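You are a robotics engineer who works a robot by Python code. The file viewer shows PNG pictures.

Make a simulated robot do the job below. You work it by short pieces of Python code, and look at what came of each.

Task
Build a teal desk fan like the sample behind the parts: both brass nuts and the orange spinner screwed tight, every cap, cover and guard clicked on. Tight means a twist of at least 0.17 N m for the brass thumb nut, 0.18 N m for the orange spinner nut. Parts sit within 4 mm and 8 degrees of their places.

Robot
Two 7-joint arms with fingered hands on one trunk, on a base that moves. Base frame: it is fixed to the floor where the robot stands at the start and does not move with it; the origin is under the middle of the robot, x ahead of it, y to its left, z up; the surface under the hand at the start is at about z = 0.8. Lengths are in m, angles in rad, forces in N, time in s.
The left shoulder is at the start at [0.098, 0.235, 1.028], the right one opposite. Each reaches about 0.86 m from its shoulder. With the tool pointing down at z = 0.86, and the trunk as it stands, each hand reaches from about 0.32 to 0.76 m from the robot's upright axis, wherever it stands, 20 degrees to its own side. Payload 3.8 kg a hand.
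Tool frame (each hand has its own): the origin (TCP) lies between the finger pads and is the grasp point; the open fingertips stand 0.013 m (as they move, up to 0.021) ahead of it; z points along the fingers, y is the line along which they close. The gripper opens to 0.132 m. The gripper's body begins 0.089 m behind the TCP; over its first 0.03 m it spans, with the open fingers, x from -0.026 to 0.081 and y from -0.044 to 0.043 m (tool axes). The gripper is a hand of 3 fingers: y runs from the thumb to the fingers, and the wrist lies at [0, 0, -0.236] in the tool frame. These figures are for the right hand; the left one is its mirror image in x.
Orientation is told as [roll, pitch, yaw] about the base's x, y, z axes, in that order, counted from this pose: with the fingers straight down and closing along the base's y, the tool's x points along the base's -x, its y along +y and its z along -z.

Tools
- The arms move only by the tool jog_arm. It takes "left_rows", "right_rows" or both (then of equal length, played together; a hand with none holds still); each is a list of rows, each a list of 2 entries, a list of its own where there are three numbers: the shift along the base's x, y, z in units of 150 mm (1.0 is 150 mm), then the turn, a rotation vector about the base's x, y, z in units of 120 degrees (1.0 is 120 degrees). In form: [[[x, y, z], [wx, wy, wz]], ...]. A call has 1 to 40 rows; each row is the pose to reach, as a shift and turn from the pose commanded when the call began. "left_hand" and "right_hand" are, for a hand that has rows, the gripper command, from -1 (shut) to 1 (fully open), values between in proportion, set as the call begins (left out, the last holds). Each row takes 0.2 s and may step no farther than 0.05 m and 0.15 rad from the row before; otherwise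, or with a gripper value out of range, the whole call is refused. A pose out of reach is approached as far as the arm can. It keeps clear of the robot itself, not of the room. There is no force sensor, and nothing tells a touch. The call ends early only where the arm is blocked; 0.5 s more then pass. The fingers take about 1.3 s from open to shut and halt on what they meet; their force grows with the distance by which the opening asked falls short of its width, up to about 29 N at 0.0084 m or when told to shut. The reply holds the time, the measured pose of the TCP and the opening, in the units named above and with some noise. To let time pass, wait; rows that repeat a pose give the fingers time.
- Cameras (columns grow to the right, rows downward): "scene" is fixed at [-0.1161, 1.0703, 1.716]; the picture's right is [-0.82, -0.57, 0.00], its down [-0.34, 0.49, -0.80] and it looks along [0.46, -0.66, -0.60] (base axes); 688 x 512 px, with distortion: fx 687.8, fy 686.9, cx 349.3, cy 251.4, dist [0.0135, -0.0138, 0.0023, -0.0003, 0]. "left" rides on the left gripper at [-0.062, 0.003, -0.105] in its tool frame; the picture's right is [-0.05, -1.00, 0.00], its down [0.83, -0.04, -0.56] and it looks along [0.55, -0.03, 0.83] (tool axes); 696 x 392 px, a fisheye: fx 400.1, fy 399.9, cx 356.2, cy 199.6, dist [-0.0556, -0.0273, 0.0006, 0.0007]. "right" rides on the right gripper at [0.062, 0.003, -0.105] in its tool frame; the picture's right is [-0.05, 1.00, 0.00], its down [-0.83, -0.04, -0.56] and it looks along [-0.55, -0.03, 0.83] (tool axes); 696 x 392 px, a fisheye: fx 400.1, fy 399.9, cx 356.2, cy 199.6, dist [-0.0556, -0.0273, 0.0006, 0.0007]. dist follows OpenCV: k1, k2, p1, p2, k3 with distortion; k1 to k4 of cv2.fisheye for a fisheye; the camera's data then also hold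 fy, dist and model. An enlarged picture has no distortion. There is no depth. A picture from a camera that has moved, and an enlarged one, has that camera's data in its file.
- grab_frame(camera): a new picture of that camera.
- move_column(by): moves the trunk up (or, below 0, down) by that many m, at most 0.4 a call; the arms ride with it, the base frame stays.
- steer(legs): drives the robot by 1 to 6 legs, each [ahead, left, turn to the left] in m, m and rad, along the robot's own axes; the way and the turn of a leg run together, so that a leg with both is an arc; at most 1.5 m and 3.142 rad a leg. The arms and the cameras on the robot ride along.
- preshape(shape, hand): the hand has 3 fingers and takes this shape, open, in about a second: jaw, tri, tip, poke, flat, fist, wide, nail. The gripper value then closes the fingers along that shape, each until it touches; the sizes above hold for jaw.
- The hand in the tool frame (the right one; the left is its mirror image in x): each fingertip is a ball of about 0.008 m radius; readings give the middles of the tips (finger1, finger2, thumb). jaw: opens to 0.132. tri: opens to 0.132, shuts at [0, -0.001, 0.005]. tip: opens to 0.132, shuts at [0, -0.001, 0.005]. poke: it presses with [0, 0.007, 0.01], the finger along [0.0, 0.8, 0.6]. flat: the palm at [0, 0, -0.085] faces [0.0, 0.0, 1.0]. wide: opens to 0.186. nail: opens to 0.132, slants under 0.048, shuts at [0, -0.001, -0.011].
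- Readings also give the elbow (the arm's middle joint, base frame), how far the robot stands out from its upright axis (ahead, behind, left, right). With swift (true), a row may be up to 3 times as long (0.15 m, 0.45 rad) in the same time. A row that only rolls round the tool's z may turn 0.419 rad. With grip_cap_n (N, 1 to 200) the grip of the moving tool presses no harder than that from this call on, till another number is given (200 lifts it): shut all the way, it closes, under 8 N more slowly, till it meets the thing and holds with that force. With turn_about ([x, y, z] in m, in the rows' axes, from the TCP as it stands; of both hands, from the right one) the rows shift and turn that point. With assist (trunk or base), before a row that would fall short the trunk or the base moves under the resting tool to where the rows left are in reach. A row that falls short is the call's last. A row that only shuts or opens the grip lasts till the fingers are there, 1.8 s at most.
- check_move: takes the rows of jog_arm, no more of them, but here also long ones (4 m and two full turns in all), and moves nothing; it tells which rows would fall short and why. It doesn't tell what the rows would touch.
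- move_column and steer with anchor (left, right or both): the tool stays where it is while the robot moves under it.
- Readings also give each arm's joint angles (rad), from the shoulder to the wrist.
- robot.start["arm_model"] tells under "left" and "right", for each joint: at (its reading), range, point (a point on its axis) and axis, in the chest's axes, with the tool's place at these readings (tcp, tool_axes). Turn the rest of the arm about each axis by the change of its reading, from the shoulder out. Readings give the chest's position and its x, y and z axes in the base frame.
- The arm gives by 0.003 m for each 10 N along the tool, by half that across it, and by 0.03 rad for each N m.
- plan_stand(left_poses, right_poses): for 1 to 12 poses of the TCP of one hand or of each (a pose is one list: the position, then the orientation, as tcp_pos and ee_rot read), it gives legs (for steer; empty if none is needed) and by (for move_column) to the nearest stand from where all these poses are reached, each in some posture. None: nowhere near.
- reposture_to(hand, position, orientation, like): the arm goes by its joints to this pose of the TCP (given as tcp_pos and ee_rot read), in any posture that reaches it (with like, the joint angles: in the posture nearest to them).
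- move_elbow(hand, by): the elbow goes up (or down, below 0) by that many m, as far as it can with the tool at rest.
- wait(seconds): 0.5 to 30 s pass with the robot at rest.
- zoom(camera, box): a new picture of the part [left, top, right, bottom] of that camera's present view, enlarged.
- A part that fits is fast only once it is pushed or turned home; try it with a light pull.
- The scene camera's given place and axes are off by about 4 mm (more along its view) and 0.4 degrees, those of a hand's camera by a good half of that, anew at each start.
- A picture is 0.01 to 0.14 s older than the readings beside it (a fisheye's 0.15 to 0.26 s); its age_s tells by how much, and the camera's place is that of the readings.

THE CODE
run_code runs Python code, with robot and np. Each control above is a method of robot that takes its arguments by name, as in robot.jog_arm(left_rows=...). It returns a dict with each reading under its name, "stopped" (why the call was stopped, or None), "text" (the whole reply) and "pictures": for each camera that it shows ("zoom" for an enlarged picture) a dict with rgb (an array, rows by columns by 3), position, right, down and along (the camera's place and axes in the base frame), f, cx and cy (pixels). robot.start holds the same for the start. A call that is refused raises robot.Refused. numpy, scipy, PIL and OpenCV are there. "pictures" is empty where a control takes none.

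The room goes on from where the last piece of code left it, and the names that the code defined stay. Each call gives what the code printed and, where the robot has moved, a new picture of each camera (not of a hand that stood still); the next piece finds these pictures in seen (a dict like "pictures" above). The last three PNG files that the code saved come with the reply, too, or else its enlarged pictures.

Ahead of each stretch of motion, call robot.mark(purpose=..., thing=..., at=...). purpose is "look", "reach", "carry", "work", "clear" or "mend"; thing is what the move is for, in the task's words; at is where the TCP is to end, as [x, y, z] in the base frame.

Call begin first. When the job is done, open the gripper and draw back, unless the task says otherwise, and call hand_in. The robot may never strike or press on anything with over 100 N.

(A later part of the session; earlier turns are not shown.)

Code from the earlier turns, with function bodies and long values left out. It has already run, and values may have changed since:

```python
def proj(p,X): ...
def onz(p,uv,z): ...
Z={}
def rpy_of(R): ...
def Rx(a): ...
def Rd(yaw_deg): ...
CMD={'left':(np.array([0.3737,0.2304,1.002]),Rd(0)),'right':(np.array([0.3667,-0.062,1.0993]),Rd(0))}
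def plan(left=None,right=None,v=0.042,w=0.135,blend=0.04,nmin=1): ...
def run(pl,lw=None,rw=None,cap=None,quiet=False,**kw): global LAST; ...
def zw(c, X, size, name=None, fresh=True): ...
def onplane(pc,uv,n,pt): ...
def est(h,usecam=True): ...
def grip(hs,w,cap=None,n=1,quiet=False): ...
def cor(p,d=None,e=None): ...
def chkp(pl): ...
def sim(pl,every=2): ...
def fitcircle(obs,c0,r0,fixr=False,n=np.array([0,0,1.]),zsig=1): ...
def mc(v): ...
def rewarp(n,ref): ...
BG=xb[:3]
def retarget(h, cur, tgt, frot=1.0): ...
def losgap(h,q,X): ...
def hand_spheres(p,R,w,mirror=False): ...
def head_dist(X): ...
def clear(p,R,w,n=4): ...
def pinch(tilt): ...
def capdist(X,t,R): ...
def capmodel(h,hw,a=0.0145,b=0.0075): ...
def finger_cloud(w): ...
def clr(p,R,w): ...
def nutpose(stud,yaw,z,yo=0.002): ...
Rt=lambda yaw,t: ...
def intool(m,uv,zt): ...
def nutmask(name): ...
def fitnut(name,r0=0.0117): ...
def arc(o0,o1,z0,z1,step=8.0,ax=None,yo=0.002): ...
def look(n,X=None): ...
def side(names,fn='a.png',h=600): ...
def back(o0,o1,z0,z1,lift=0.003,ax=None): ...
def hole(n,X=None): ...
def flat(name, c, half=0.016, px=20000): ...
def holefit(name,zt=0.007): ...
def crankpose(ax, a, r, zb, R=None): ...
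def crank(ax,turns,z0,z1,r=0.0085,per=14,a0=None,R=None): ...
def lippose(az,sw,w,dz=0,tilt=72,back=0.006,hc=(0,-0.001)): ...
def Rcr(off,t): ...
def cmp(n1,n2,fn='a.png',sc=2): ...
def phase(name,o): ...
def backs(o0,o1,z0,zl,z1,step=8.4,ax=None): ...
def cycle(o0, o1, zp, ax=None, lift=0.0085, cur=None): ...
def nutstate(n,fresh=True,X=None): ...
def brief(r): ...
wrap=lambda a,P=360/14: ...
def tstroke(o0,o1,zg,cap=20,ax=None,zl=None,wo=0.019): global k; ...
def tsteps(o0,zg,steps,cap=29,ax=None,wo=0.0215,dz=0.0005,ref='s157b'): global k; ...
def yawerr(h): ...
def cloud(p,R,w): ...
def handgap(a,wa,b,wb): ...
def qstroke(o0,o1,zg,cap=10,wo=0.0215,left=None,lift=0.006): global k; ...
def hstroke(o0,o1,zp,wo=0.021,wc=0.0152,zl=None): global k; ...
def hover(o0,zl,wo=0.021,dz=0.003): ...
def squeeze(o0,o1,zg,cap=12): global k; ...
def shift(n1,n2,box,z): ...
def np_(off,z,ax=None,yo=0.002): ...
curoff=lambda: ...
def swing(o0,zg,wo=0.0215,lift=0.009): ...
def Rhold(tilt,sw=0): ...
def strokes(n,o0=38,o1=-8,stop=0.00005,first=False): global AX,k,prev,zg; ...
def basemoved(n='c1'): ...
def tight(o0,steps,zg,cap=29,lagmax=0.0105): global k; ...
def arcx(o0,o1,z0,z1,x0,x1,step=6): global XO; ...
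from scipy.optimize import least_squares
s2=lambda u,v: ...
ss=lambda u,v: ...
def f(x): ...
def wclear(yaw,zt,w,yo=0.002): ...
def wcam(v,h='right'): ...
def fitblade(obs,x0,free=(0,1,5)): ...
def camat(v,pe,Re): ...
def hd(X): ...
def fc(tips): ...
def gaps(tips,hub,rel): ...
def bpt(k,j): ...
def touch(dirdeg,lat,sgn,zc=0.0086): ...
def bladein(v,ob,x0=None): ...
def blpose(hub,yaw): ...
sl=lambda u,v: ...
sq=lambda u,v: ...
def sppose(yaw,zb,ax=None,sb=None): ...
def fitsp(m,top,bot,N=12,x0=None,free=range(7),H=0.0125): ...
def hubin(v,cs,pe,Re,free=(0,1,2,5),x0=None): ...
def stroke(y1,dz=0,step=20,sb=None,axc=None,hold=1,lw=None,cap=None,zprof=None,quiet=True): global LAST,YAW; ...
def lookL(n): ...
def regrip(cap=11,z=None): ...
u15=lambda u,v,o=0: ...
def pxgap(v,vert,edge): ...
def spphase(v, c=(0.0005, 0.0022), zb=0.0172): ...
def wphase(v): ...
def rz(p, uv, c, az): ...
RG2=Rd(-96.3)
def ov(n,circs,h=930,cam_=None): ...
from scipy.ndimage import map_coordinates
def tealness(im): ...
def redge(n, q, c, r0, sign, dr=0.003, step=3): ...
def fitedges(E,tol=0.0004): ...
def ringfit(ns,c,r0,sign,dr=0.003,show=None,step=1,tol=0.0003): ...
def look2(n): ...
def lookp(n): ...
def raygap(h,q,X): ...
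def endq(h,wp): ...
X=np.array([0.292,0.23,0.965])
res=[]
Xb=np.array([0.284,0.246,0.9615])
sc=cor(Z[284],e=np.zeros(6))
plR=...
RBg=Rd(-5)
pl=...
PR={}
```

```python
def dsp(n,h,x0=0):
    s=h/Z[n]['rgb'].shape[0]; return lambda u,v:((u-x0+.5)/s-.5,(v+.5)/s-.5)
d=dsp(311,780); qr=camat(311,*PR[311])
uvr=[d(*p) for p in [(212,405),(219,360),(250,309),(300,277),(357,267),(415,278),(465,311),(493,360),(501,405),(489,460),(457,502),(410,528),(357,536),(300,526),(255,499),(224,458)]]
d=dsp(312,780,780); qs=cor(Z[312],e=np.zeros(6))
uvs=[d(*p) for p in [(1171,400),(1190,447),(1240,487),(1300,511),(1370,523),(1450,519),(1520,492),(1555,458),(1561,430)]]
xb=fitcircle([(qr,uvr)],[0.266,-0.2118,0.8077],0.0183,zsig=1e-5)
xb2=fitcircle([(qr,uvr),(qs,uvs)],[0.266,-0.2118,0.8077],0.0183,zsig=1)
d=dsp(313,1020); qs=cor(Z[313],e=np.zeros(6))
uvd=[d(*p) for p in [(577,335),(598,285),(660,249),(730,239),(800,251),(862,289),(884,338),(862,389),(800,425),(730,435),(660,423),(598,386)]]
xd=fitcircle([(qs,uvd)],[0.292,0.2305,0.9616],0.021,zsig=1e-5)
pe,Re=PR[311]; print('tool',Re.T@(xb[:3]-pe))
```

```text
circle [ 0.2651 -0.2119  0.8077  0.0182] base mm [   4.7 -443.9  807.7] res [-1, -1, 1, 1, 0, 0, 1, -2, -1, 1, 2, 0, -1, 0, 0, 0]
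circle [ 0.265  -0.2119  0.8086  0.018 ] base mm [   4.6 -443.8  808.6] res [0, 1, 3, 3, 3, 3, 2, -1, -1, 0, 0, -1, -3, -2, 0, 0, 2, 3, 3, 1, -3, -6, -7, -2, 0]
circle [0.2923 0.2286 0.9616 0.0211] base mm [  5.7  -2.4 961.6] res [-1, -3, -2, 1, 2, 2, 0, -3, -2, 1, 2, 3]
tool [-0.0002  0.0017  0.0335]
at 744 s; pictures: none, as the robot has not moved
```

```python
p0=CMD['right'][0].copy(); pg=np.array([p0[0]+0.0002,p0[1]+0.0005,0.8155])
pl=plan(right=[(pg,RBg)],v=0.010); pl['right']+=[pl['right'][-1]]
r=run(pl,rw=0.046)
print(est('right')[0])
r=grip(['right'],0.022,cap=8,n=2)
zw('right',BG,0.07,314); PR[314]=est('right'); print(PR[314][0])
zw('scene',BG,0.09,315)
side([314,315],'a.png',780)
```

```text
t 745.2 stopped None
  right [ 0.267  -0.2105  0.8143] err mm [-1.2 -0.2 -1.2] rpy [ 0.1 -0.1 -5.2] rerr [ 0.002 -0.001 -0.004] w 0.0469 elbow [0.1343, -0.4709, 1.1205]
     q [0.785, 1.344, -1.035, 2.354, 1.157, -1.372, -0.274] tips [[0.0123, 0.0305, 0.0046], [-0.012, 0.0315, 0.0057], [0.0001, -0.0317, 0.004]]
[ 0.2667 -0.2116  0.8146]
t 746.2 stopped None
  right [ 0.267  -0.2108  0.8146] err mm [-1.2 -0.5 -0.9] rpy [ 0.  -0.1 -5.3] rerr [-0.    -0.001 -0.006] w 0.0313 elbow [0.1343, -0.4709, 1.1205]
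     q [0.785, 1.346, -1.033, 2.356, 1.157, -1.372, -0.274] tips [[0.0119, 0.0223, 0.0055], [-0.0122, 0.0221, 0.0054], [0.0001, -0.0231, 0.0033]]
[ 0.2668 -0.2118  0.8151]
at 746 s; pictures: scene, right, a.png
```

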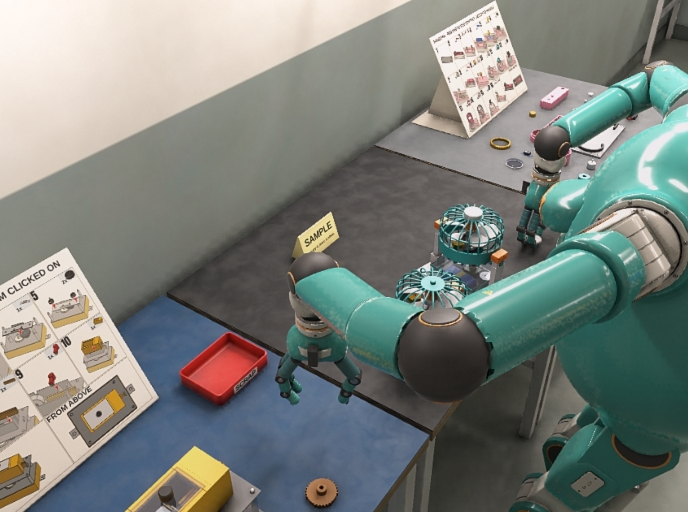

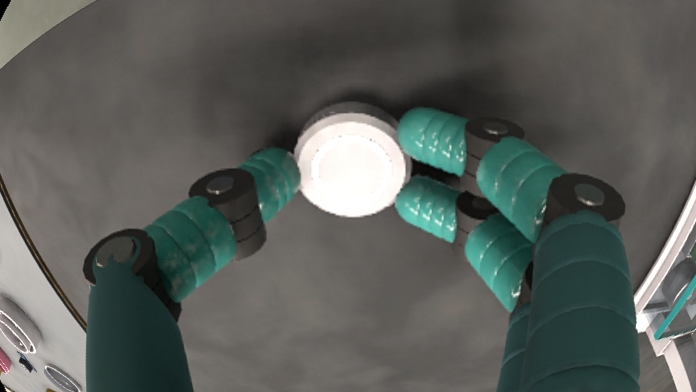

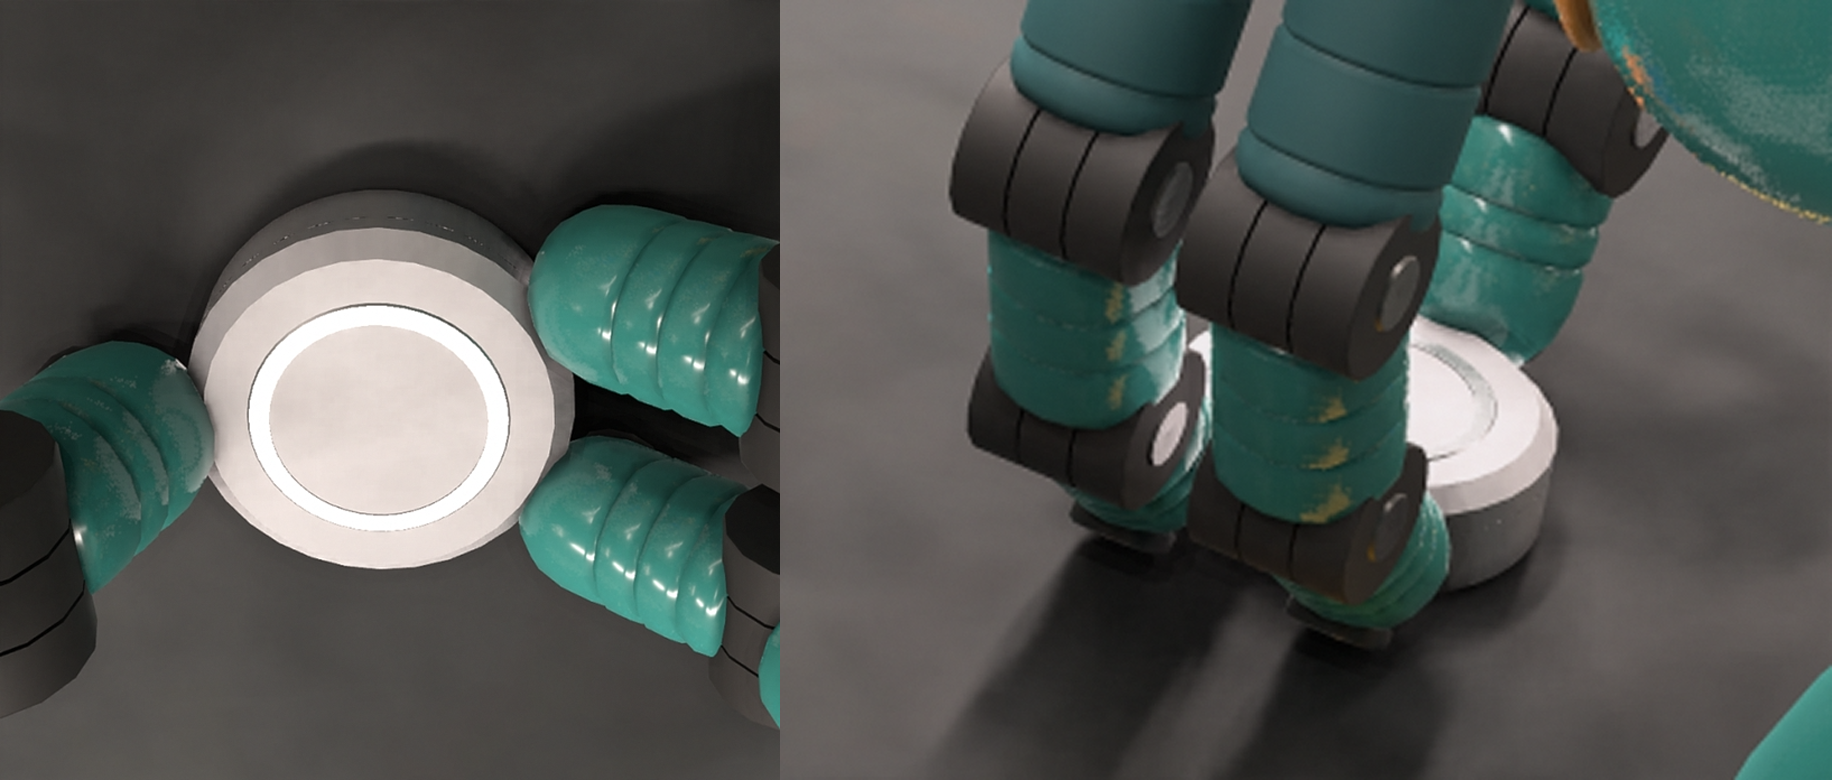

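```python
p0=CMD['right'][0].copy(); pg=p0+[-0.001,0,-0.003]
r=run({'right':[(p0,RBg),(pg,RBg),(pg,RBg),(pg,RBg)]},rw=0.039)
r=grip(['right'],0.024,cap=8,n=2)
zw('right',BG,0.07,316); PR[316]=est('right'); print(PR[316][0])
zw('scene',BG,0.09,317)
side([316,317],'a.png',780)
```

```text
t 748.0 stopped None
  right [ 0.2647 -0.2104  0.8144] err mm [-2.5 -0.1  1.9] rpy [ 0.1 -0.2 -5.3] rerr [ 0.002 -0.003 -0.006] w 0.0372 elbow [0.1343, -0.4709, 1.1205]
     q [0.782, 1.346, -1.035, 2.358, 1.152, -1.37, -0.271] tips [[0.0122, 0.0266, 0.0054], [-0.0125, 0.0261, 0.0054], [0.0005, -0.0282, 0.0045]]
t 748.9 stopped None
  right [ 0.2646 -0.2104  0.814 ] err mm [-2.6 -0.1  1.5] rpy [-0.1 -0.1 -5.2] rerr [-0.002 -0.001 -0.004] w 0.0299 elbow [0.1368, -0.4723, 1.1221]
     q [0.784, 1.344, -1.035, 2.36, 1.152, -1.372, -0.271] tips [[0.0121, 0.0227, 0.0055], [-0.012, 0.0224, 0.0052], [-0.0003, -0.024, 0.004]]
[ 0.2651 -0.2114  0.8143]
at 749 s; pictures: scene, a.png
```

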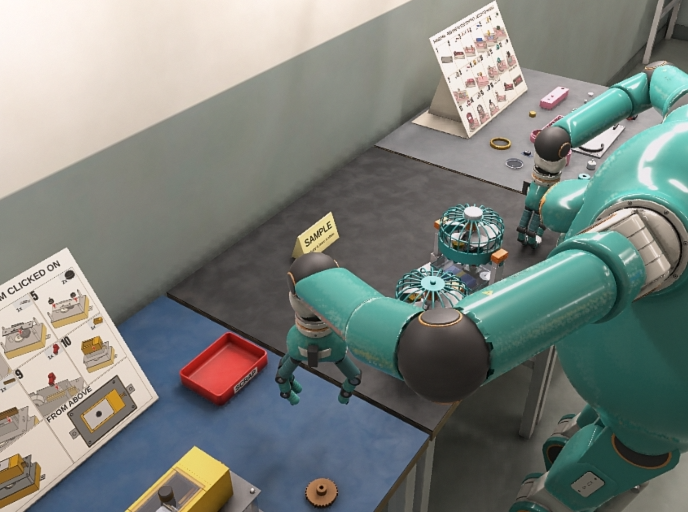

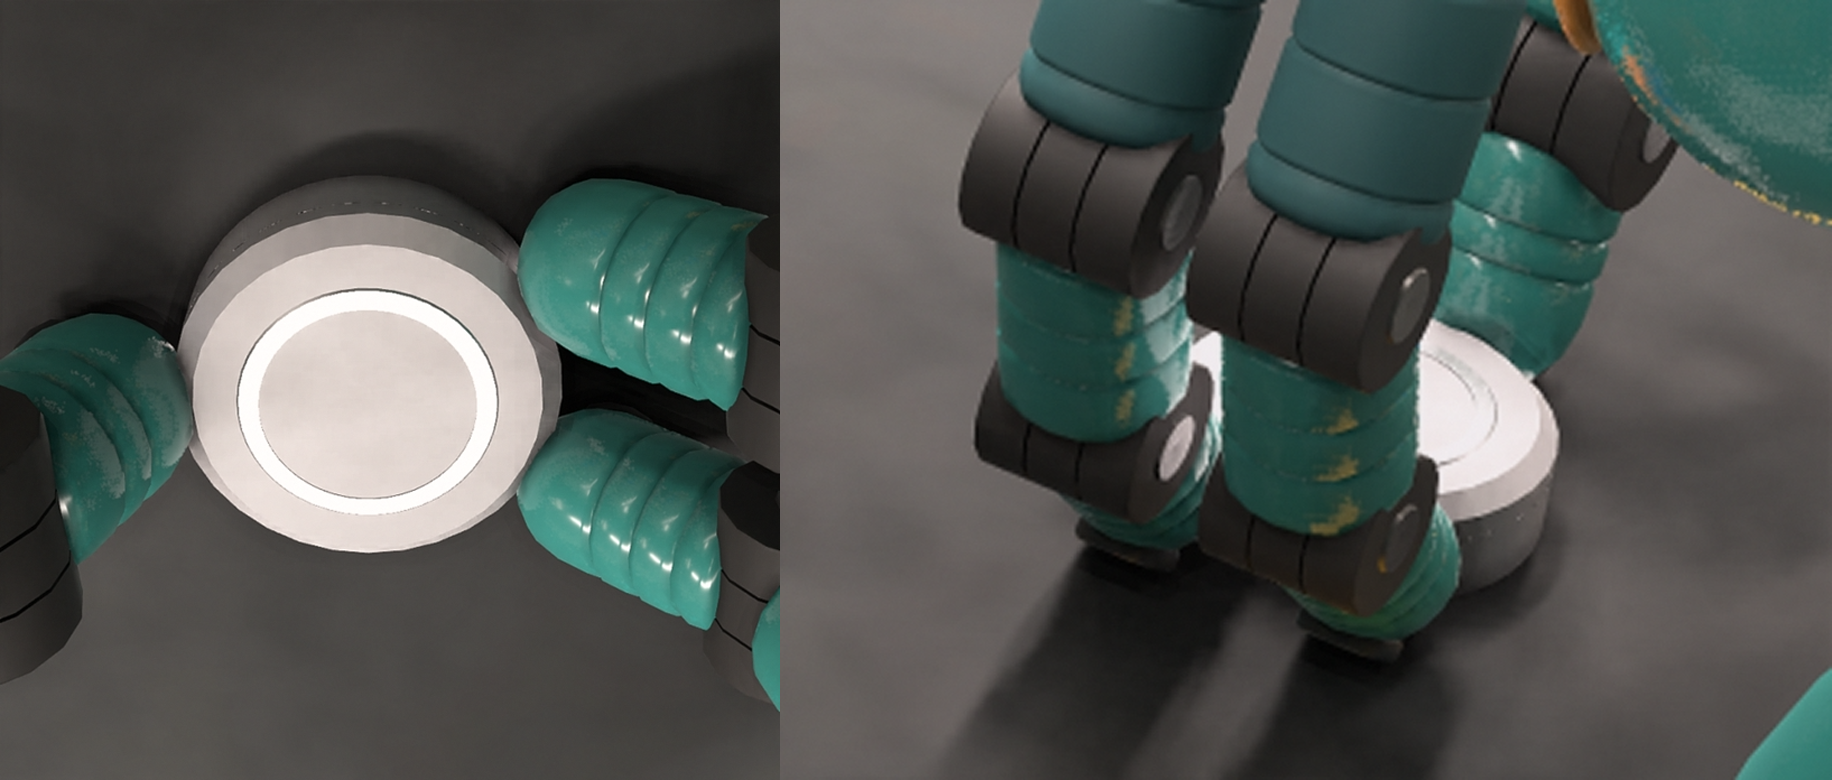

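```python
robot.mark(purpose="carry",thing="white badge",at=[0.292,0.230,0.976])
p0=CMD['right'][0].copy()
r=run({'right':[(p0+[0,0,z],RBg) for z in (0.003,0.007,0.012,0.017,0.017,0.017)]})
pe,Re=est('right'); zw('right',pe+[0,0,-0.005],0.07,318); PR[318]=est('right'); print(PR[318][0])
zw('scene',pe+[0,0,-0.008],0.09,319)
side([318,319],'a.png',780)
```

```text
t 750.2 stopped None
  right [ 0.2658 -0.2109  0.8304] err mm [-1.4 -0.6  0.9] rpy [ 0.  -0.1 -5.2] rerr [-0.    -0.001 -0.004] w 0.0301 elbow [0.1362, -0.4752, 1.132]
     q [0.806, 1.367, -1.012, 2.384, 1.197, -1.389, -0.265] tips [[0.0121, 0.0227, 0.0055], [-0.012, 0.0224, 0.0052], [-0.0006, -0.0237, 0.0039]]
[ 0.2655 -0.2112  0.8299]
at 750 s; pictures: scene, right, a.png
```

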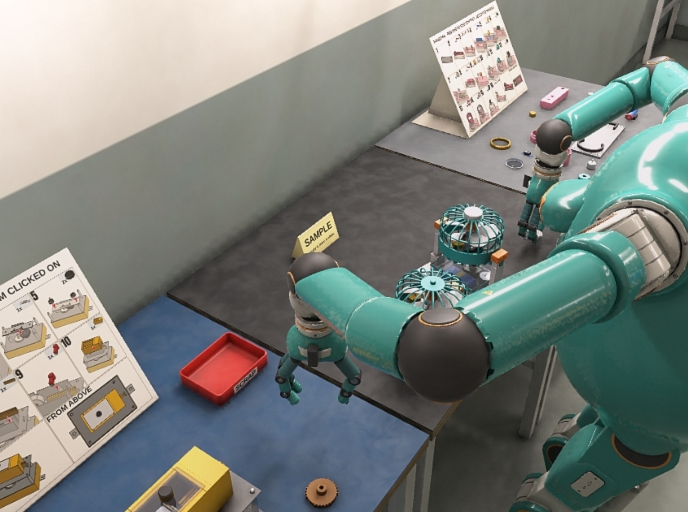

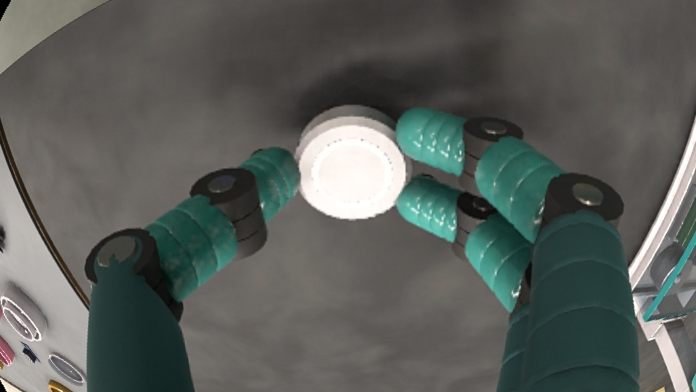

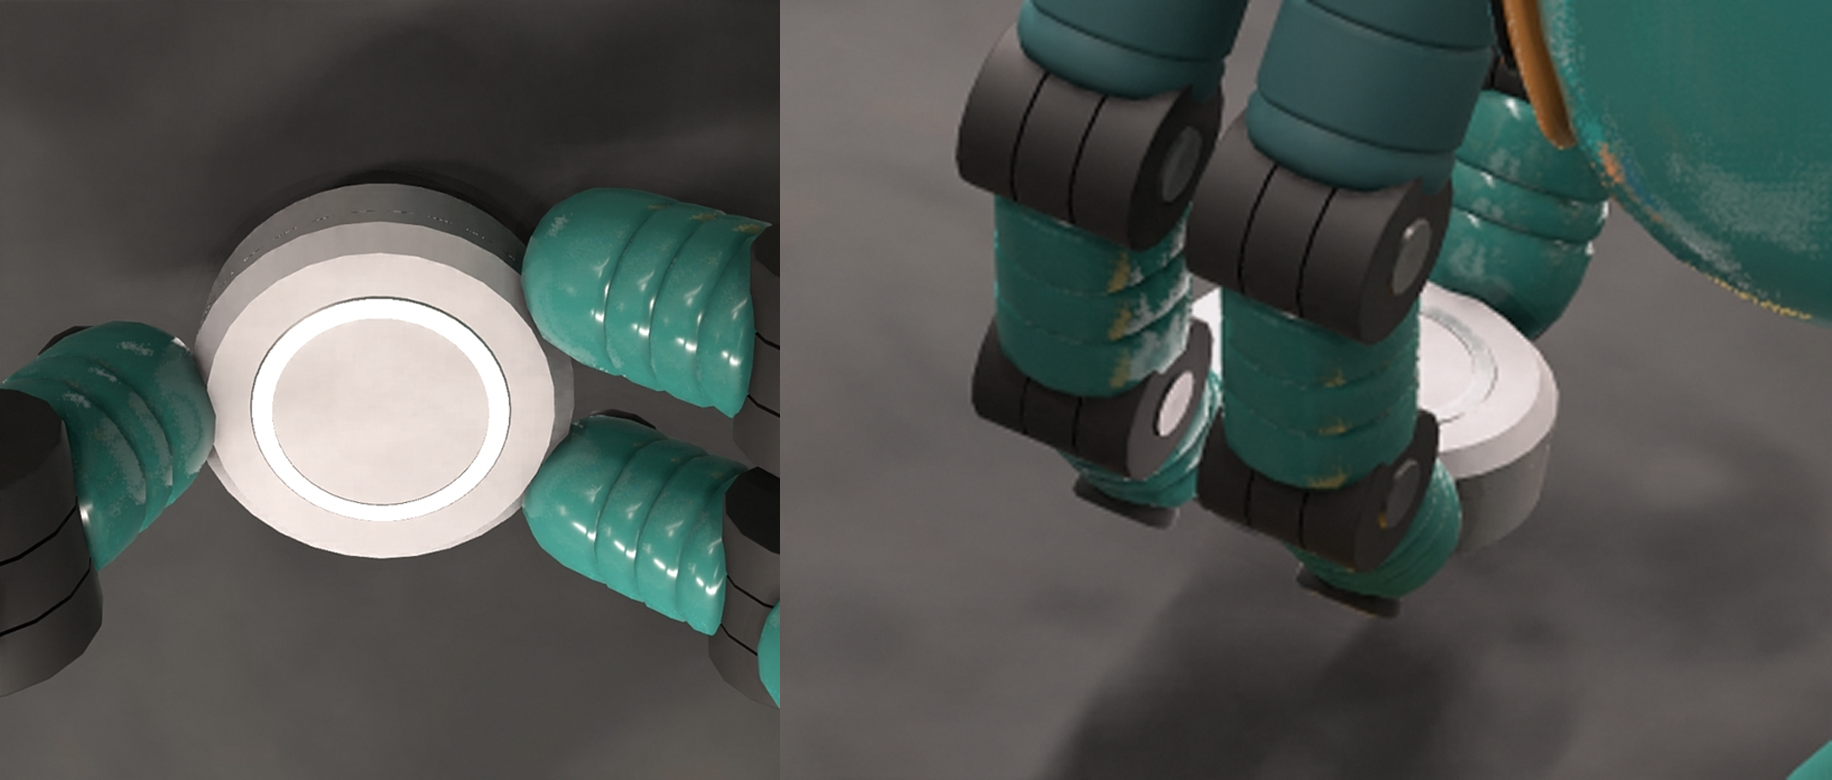

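```python
def ringpts(n,c,r,dr=0.0008):
    # dark thin line on badge top, in tool frame camera
    q=mc(n); G=Z[n]['rgb'].astype(float).mean(-1); out=[]
    rs=np.arange(r-dr,r+dr,0.00004)
    for a in np.arange(0,360,6):
        d=np.array([np.cos(np.radians(a)),np.sin(np.radians(a)),0]); uv=proj(q,np.array(c)+rs[:,None]*d)
        t=map_coordinates(G,[uv[:,1],uv[:,0]],order=1); i=t.argmin()
        if np.median(t)-t[i]>12 and 0<i<len(t)-1: out.append(uv[i])
    return q,out
def fitdisc(q,uvs,c0,r0,free=False):
    def f(x):
        n=np.array([x[3],x[4],1.]) if free else np.array([0,0,1.]); n/=np.linalg.norm(n)
        return np.r_[[(np.linalg.norm(onplane(q,uv,n,x[:3])-x[:3])-r0)*1e4 for uv in uvs],x[3:]*1e-3]
    s=least_squares(f,np.r_[c0,0,0],x_scale=0.001,loss='soft_l1'); return s.x,np.std(s.fun[:-2])/10
d=dsp(316,780); q=mc(316)
uv=[d(*p) for p in [(237,402),(368,288),(498,402),(368,515),(275,322),(460,321),(460,482),(275,481)]]
x=fitcircle([(q,uv)],[0,0,0.8143-0.8097],0.012,zsig=1e-5); rr=x[3]
pe,Re=est('right'); zw('right',pe+[0,0,-0.005],0.07,320); PR[320]=est('right')
for n in (316,318,320):
    q,uvs=ringpts(n,x[:3],rr,0.0012)
    for fr in (False,True):
        s,e=fitdisc(q,uvs,x[:3],rr,fr); print(n,len(uvs),np.round(s[:3]*1000,2),np.round(np.degrees(s[3:]),1),round(e,3))
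```

```text
circle [-0.0005  0.0008  0.0046  0.0121] base mm [-273.1 -247.3    4.6] res [0, 0, 0, 0, -1, 1, 0, 0]
316 56 [-0.73  0.69  4.9 ] [0. 0.] 0.023
316 56 [-0.71  0.69  4.87] [0.1 0. ] 0.023
318 58 [-0.84  1.    4.68] [0. 0.] 0.116
318 58 [-0.82  0.99  4.67] [0.  0.7] 0.113
320 57 [-0.83  1.    4.68] [0. 0.] 0.118
320 57 [-0.8   0.99  4.63] [0.1 0.8] 0.115
at 750 s; pictures: 2295_zoom.png
```

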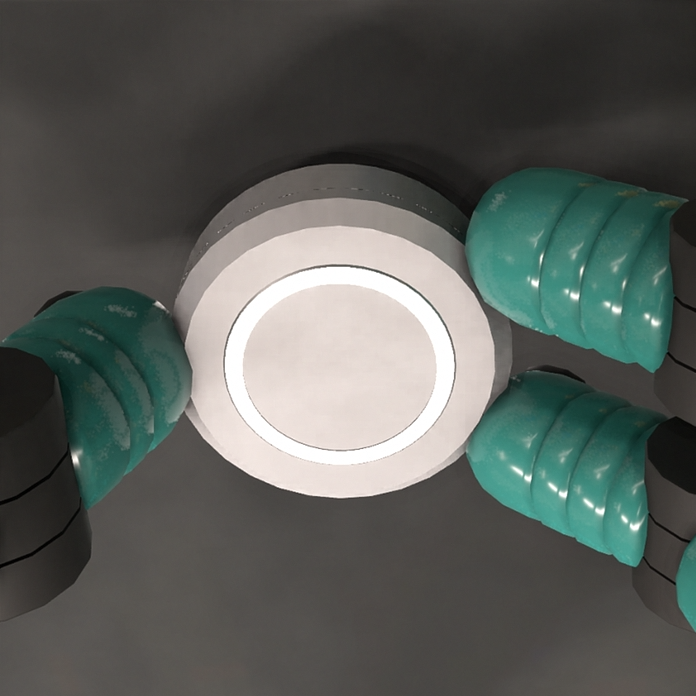

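```python
RB2=Rd(84); boff=np.array([-0.0008,0.0010,0.0147])
peg=np.array([0.2921,0.2300,0.9616])
tb=peg-RB2@boff-np.array([-0.002,-0.001,0]); print(tb)
wp=[(np.array([0.272,-0.208,0.865]),RBg),(np.array([0.315,-0.17,0.96]),Rd(10)),(np.array([0.322,-0.11,1.028]),Rd(25)),(np.array([0.305,0.13,1.028]),Rd(72)),(np.array([tb[0],tb[1],1.018]),RB2),(np.array([tb[0],tb[1],0.990]),RB2)]
pl=plan(right=wp,v=0.036,blend=0.03); pl['right']+=[pl['right'][-1]]*2
sim(pl,1); chkp(pl)
```

```text
[0.295  0.2301 0.9763]
0  r [ 0.268 -0.21   0.838] el [ 0.14 -0.47  1.13] e0 gap 0.48
1  r [ 0.274 -0.206  0.864] el [ 0.15 -0.47  1.15] e0 gap 0.48
2  r [ 0.286 -0.196  0.895] el [ 0.16 -0.47  1.16] e0 gap 0.48
3  r [ 0.3   -0.184  0.926] el [ 0.18 -0.46  1.16] e0 gap 0.48
4  r [ 0.312 -0.17   0.956] el [ 0.2  -0.44  1.17] e0 gap 0.48
5  r [ 0.317 -0.149  0.984] el [ 0.22 -0.43  1.18] e0 gap 0.48
6  r [ 0.32  -0.125  1.01 ] el [ 0.24 -0.41  1.19] e0 gap 0.48
7  r [ 0.321 -0.097  1.026] el [ 0.26 -0.38  1.19] e0 gap 0.48
8  r [ 0.319 -0.065  1.028] el [ 0.28 -0.35  1.19] e0 gap 0.48
9  r [ 0.316 -0.029  1.028] el [ 0.3  -0.32  1.19] e0 gap 0.45
10  r [0.314 0.006 1.028] el [ 0.32 -0.28  1.19] e0 gap 0.43
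11  r [0.311 0.042 1.028] el [ 0.33 -0.25  1.19] e0 gap 0.39
12  r [0.309 0.077 1.028] el [ 0.33 -0.21  1.19] e0 gap 0.36
13  r [0.306 0.112 1.028] el [ 0.34 -0.18  1.19] e0 gap 0.33
14  r [0.304 0.144 1.026] el [ 0.33 -0.15  1.19] e0 gap 0.30
15  r [0.3   0.179 1.023] el [ 0.33 -0.11  1.2 ] e0 gap 0.26
16  r [0.297 0.214 1.018] el [ 0.32 -0.08  1.2 ] e0 gap 0.23
17  r [0.295 0.23  0.999] el [ 0.32 -0.07  1.19] e0 gap 0.22
18  r [0.295 0.23  0.99 ] el [ 0.32 -0.07  1.19] e0 gap 0.22
19  r [0.295 0.23  0.99 ] el [ 0.32 -0.07  1.19] e0 gap 0.22
20  r [0.295 0.23  0.99 ] el [ 0.32 -0.07  1.19] e0 gap 0.22
{'right': [1.75, 0.08, -1.13, 1.48, 1.51, -1.72, -1.3]}
21 rows: every row is in reach
right fingertips at the last pose, as now bent (base frame): [[0.27, 0.22, 0.984], [0.273, 0.243, 0.984], [0.316, 0.227, 0.985]]
at 750 s; pictures: scene
```

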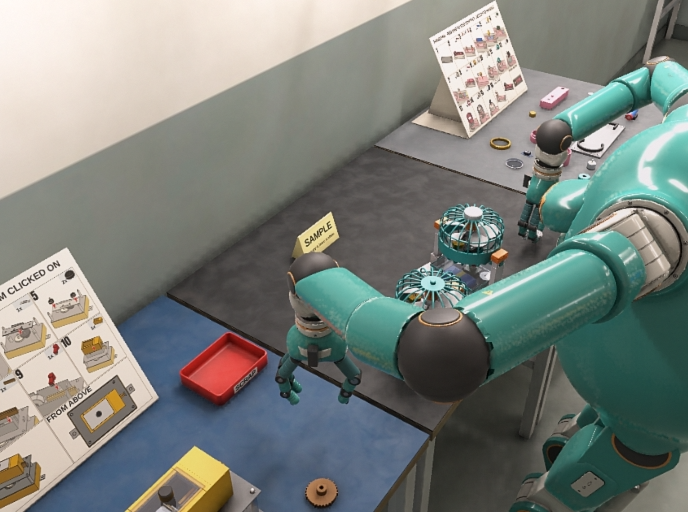

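```python
r=run(pl)
def lookb(n,sz=0.085):
    zw('right',[0.292,0.230,0.968],sz,n); PR[n]=est('right'); pe,Re=PR[n]; print('est',pe,'badge bottom',pe+Re@boff,'dz %.4f'%(pe[2]-CMD['right'][0][2]))
    zw('scene',[0.292,0.230,0.968],0.095,n+1)
    side([n],'a.png',1000); side([n+1],'b.png',1020)
lookb(321)
```

```text
t 754.6 stopped None
  right [0.2939 0.2324 0.9905] err mm [-1.1  2.3  0.5] rpy [-0.1 -0.2 83.7] rerr [ 0.003 -0.001 -0.006] w 0.0296 elbow [0.3145, -0.0666, 1.2006]
     q [1.806, 0.103, -1.185, 1.487, 1.573, -1.649, -1.286] tips [[0.0121, 0.0227, 0.0055], [-0.012, 0.0224, 0.0052], [-0.0006, -0.0237, 0.0039]]
est [0.2939 0.2319 0.9904] badge bottom [0.293  0.2329 0.9757] dz 0.0004
at 755 s; pictures: scene, right, a.png, b.png
```

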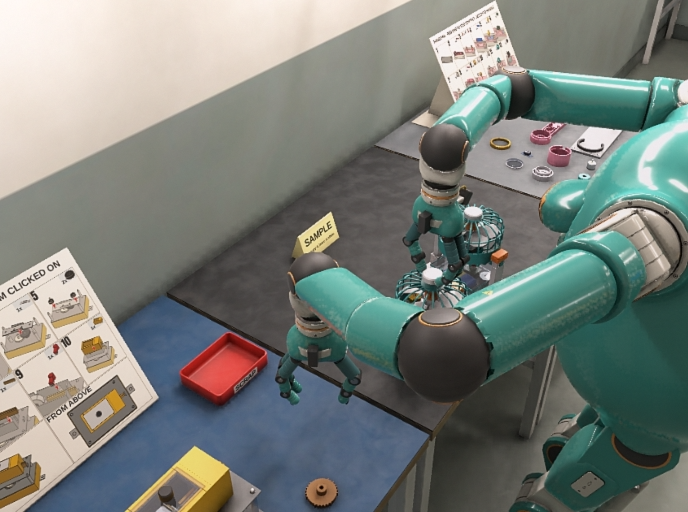

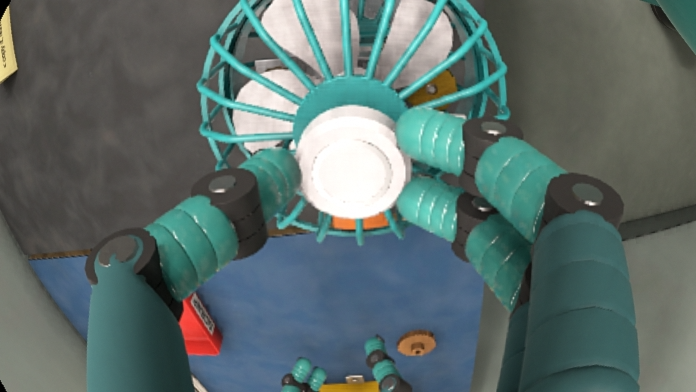

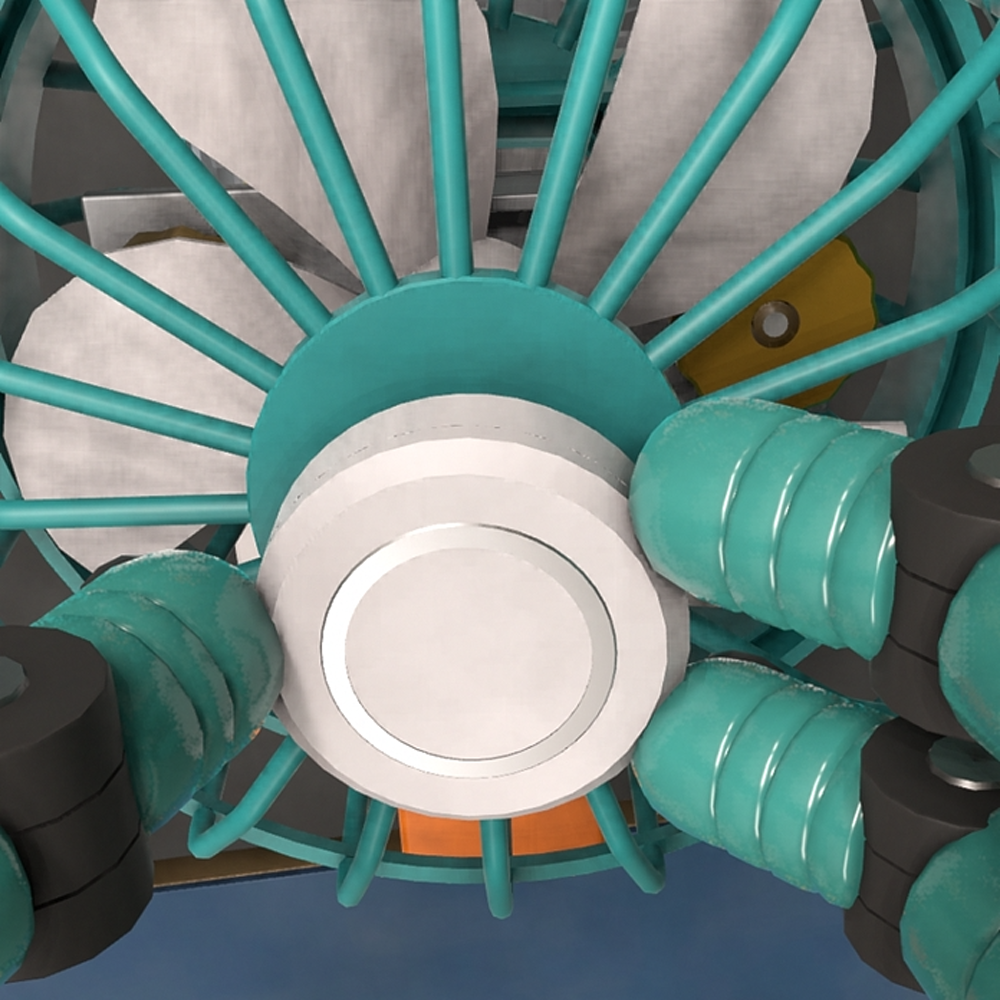

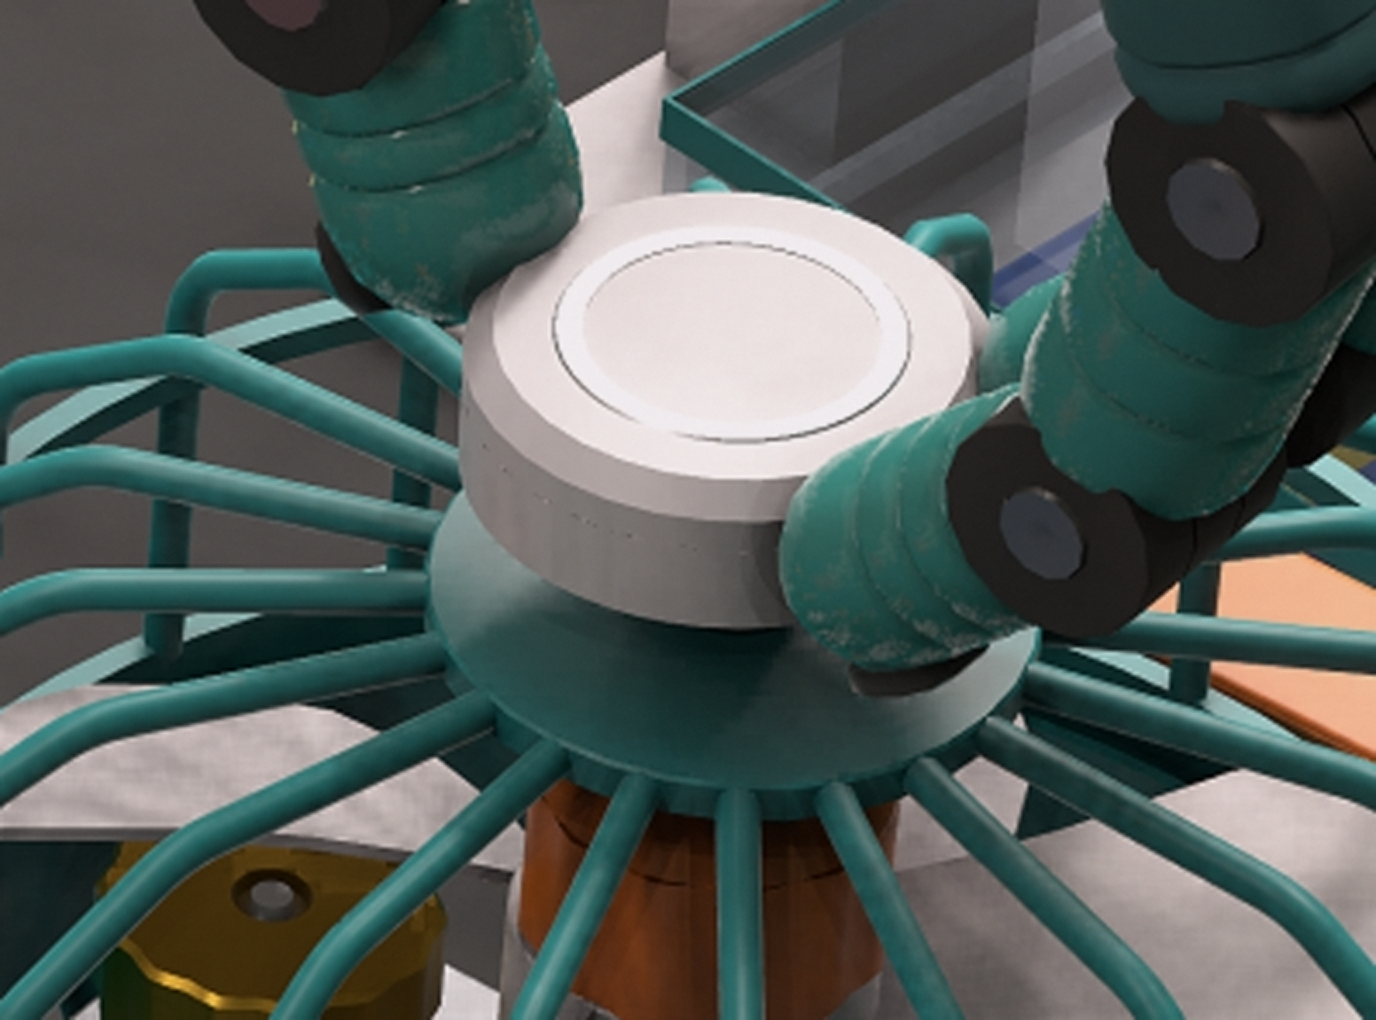

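```python
qr=camat(321,*PR[321]); qs=cor(Z[322],e=np.zeros(6))
d=dsp(321,1000)
Dr=[d(*p) for p in [(247,490),(250,450),(262,405),(290,362),(345,314),(410,286),(490,278),(560,292),(620,330),(662,380),(678,408)]]
Br=[d(*p) for p in [(280,512),(310,465),(350,428),(410,402),(470,393),(530,399),(590,425),(630,460)]]
Tr=[d(*p) for p in [(321,650),(468,523),(617,650),(468,777),(364,560),(573,560),(573,741),(364,741)]]
d=dsp(322,1020)
Ds=[d(*p) for p in [(428,580),(436,535),(455,497),(445,650),(500,712),(560,752),(640,778),(740,789),(830,782),(910,757),(985,712),(1030,655)]]
Ts=[d(*p) for p in [(554,325),(911,340),(735,441),(610,407),(860,413)]]
Bs=[d(*p) for p in [(470,500),(500,545),(560,585),(630,614),(700,627),(770,628)]]
print('hand'); a=fitcircle([(qr,Dr)],[0.292,0.23,0.9616],0.0211,zsig=1e-5); b=fitcircle([(qr,Br)],[0.293,0.2329,0.9757],0.0182,fixr=True,zsig=1e-5)
q_,uvs=ringpts(321,[-0.0008,0.001,0.0047],rr,0.0012); s,e=fitdisc(q_,uvs,[-0.0008,0.001,0.0047],rr,True); print('in tool',np.round(s[:3]*1000,2),np.round(np.degrees(s[3:]),1),e)
t=fitcircle([(qr,Tr)],[0.293,0.2329,0.9857],rr,zsig=1e-5)
print('scene'); a2=fitcircle([(qs,Ds)],[0.292,0.23,0.9616],0.0211,zsig=1e-5); t2=fitcircle([(qs,Ts)],[0.293,0.2329,0.9857],rr,fixr=True,zsig=1e-5); b2=fitcircle([(qs,Bs)],[0.293,0.2329,0.9757],0.0182,fixr=True,zsig=1e-5)
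print('offset hand',np.round((t-a)[:2]*1000,2),np.round((b-a)[:2]*1000,2),'scene',np.round((t2-a2)[:2]*1000,2),np.round((b2-a2)[:2]*1000,2))
```

```text
hand
circle [0.2926 0.2301 0.9616 0.021 ] base mm [  5.9  -0.9 961.6] res [0, 0, 1, 0, -1, -1, 0, 2, 0, -1, 0]
circle [0.2926 0.2325 0.9757 0.0182] base mm [  5.7   1.4 975.7] res [-1, -1, 1, 0, 0, 1, 0, -2]
in tool [-1.13  0.87  5.1 ] [0.4 1.7] 0.15780393548138544
circle [0.293  0.2329 0.9857 0.012 ] base mm [  6.1   1.8 985.7] res [0, 0, 0, -1, 0, 0, 0, 1]
scene
circle [0.2925 0.2292 0.9616 0.0206] base mm [  5.8  -1.9 961.6] res [-2, -1, 1, 0, 0, 3, 2, -1, -1, -3, -1, 3]
circle [0.2931 0.2309 0.9857 0.0121] base mm [  6.3  -0.1 985.7] res [-1, 0, 0, 1, -1]
circle [0.2922 0.2322 0.9757 0.0182] base mm [  5.4   1.1 975.7] res [-1, 1, 0, 1, 0, -1]
offset hand [0.44 2.76] [0.01 2.37] scene [0.65 1.71] [-0.23  2.98]
at 755 s; pictures: none, as the robot has not moved
```

```python
p0=CMD['right'][0].copy(); dd=np.array([-0.0002,-0.0024,0])
r=run({'right':[(p0+dd*k+[0,0,-z],RB2) for k,z in ((0.6,0.002),(1,0.004),(1,0.006),(1,0.006),(1,0.006))]})
lookb(323)
```

```text
t 755.7 stopped None
  right [0.2925 0.229  0.9827] err mm [-2.3  1.3 -1.3] rpy [-0.1 -0.2 83.7] rerr [ 0.003 -0.001 -0.006] w 0.0296 elbow [0.3175, -0.0698, 1.2016]
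     q [1.808, 0.115, -1.21, 1.508, 1.58, -1.625, -1.278] tips [[0.0121, 0.0227, 0.0055], [-0.012, 0.0224, 0.0052], [-0.0006, -0.0237, 0.0039]]
est [0.2929 0.2287 0.9829] badge bottom [0.292  0.2297 0.9682] dz -0.0011
at 756 s; pictures: scene, right, a.png, b.png
```

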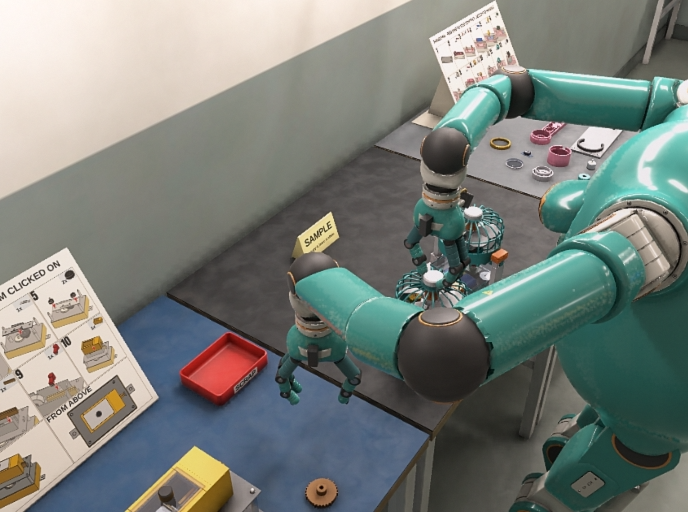

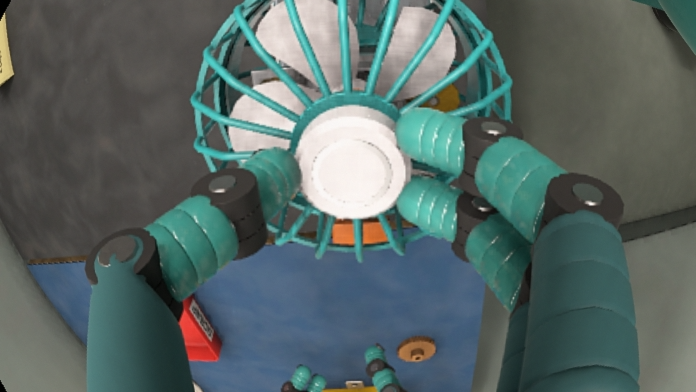

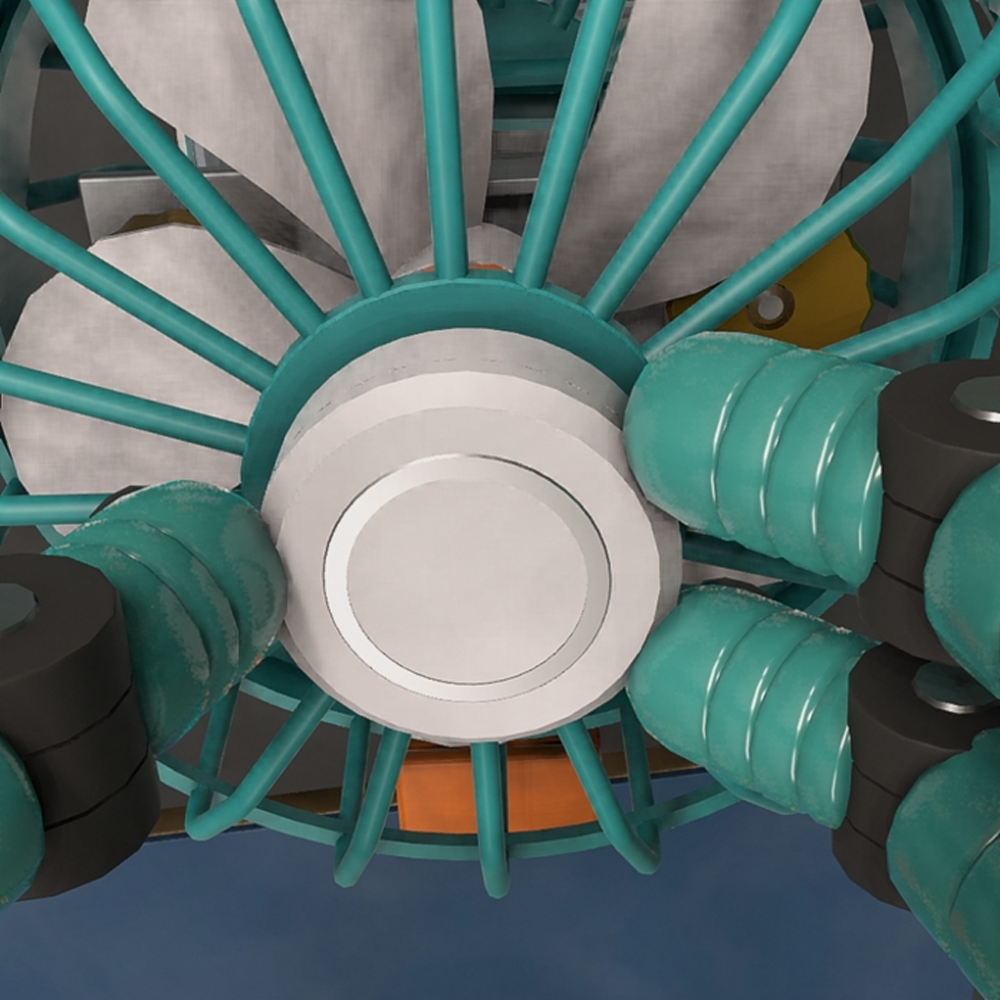

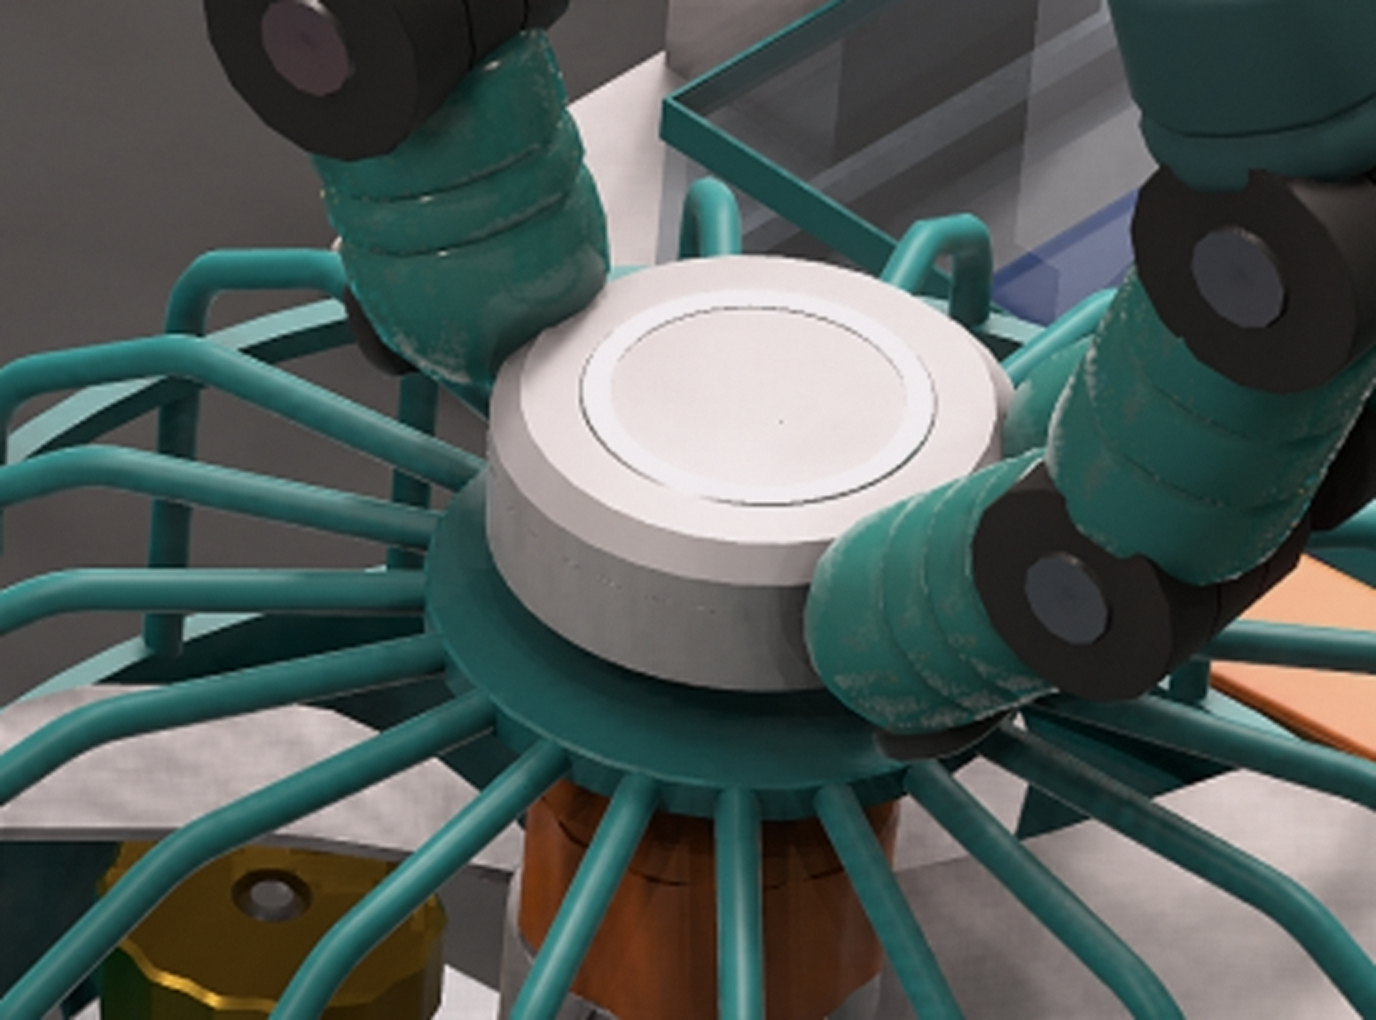

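```python
qr=camat(323,*PR[323]); qs=cor(Z[324],e=np.zeros(6))
d=dsp(323,1000)
Dr=[d(*p) for p in [(241,485),(245,450),(258,402),(286,358),(342,313),(410,286),(485,279),(560,294),(618,332),(642,357)]]
Br=[d(*p) for p in [(283,440),(310,401),(350,363),(410,335),(465,327),(530,334),(590,362),(625,392)]]
d=dsp(324,1020)
Bs=[d(*p) for p in [(492,550),(525,607),(585,648),(655,677),(725,690),(795,690)]]
Ts=[d(*p) for p in [(581,388),(936,403),(761,505),(636,470),(886,476)]]
a=fitcircle([(qr,Dr)],[0.292,0.23,0.9616],0.021,zsig=1e-5,fixr=True); b=fitcircle([(qr,Br)],[0.293,0.23,0.9682],0.0182,fixr=True,zsig=1e-5)
a2=fitcircle([(qs,Ds)],[0.292,0.23,0.9616],0.0211,zsig=1e-5); b2=fitcircle([(qs,Bs)],[0.293,0.2329,0.9682],0.0182,fixr=True,zsig=1e-5); t2=fitcircle([(qs,Ts)],[0.293,0.2329,0.9782],rr,fixr=True,zsig=1e-5)
print('offset hand',np.round((b-a)[:2]*1000,2),'scene',np.round((b2-a2)[:2]*1000,2),np.round((t2-a2)[:2]*1000,2))
```

```text
circle [0.2922 0.23   0.9616 0.021 ] base mm [  5.5  -1.1 961.6] res [1, -1, 1, 0, -1, -1, 0, 2, 0, -1]
circle [0.2916 0.2292 0.9682 0.0182] base mm [  4.9  -1.9 968.2] res [0, -1, 0, 1, 0, 1, 0, -1]
circle [0.2925 0.2292 0.9616 0.0206] base mm [  5.8  -1.9 961.6] res [-2, -1, 1, 0, 0, 3, 2, -1, -1, -3, -1, 3]
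circle [0.2916 0.2287 0.9682 0.0182] base mm [  5.   -2.4 968.2] res [-2, 1, 0, 1, 0, -2]
circle [0.2925 0.2274 0.9782 0.0121] base mm [  5.9  -3.6 978.2] res [-1, 0, 0, 1, -1]
offset hand [-0.67 -0.79] scene [-0.86 -0.46] [-0.   -1.78]
at 756 s; pictures: none, as the robot has not moved
```

```python
p0=CMD['right'][0].copy(); dd=np.array([0.0009,0.0007,0])
r=run({'right':[(p0+dd+[0,0,-z],RB2) for z in (0.0005,0.002,0.0035,0.005,0.005,0.005)]})
lookb(325)
```

```text
t 757.0 stopped None
  right [0.2934 0.2284 0.979 ] err mm [-2.3  0.   0. ] rpy [-0.1 -0.2 83.7] rerr [ 0.003 -0.001 -0.006] w 0.0296 elbow [0.3178, -0.0691, 1.1988]
     q [1.803, 0.113, -1.215, 1.504, 1.574, -1.621, -1.281] tips [[0.0121, 0.0227, 0.0055], [-0.012, 0.0224, 0.0052], [-0.0006, -0.0237, 0.0039]]
est [0.2934 0.229  0.9789] badge bottom [0.2925 0.2299 0.9642] dz -0.0001
at 757 s; pictures: scene, right, a.png, b.png
```

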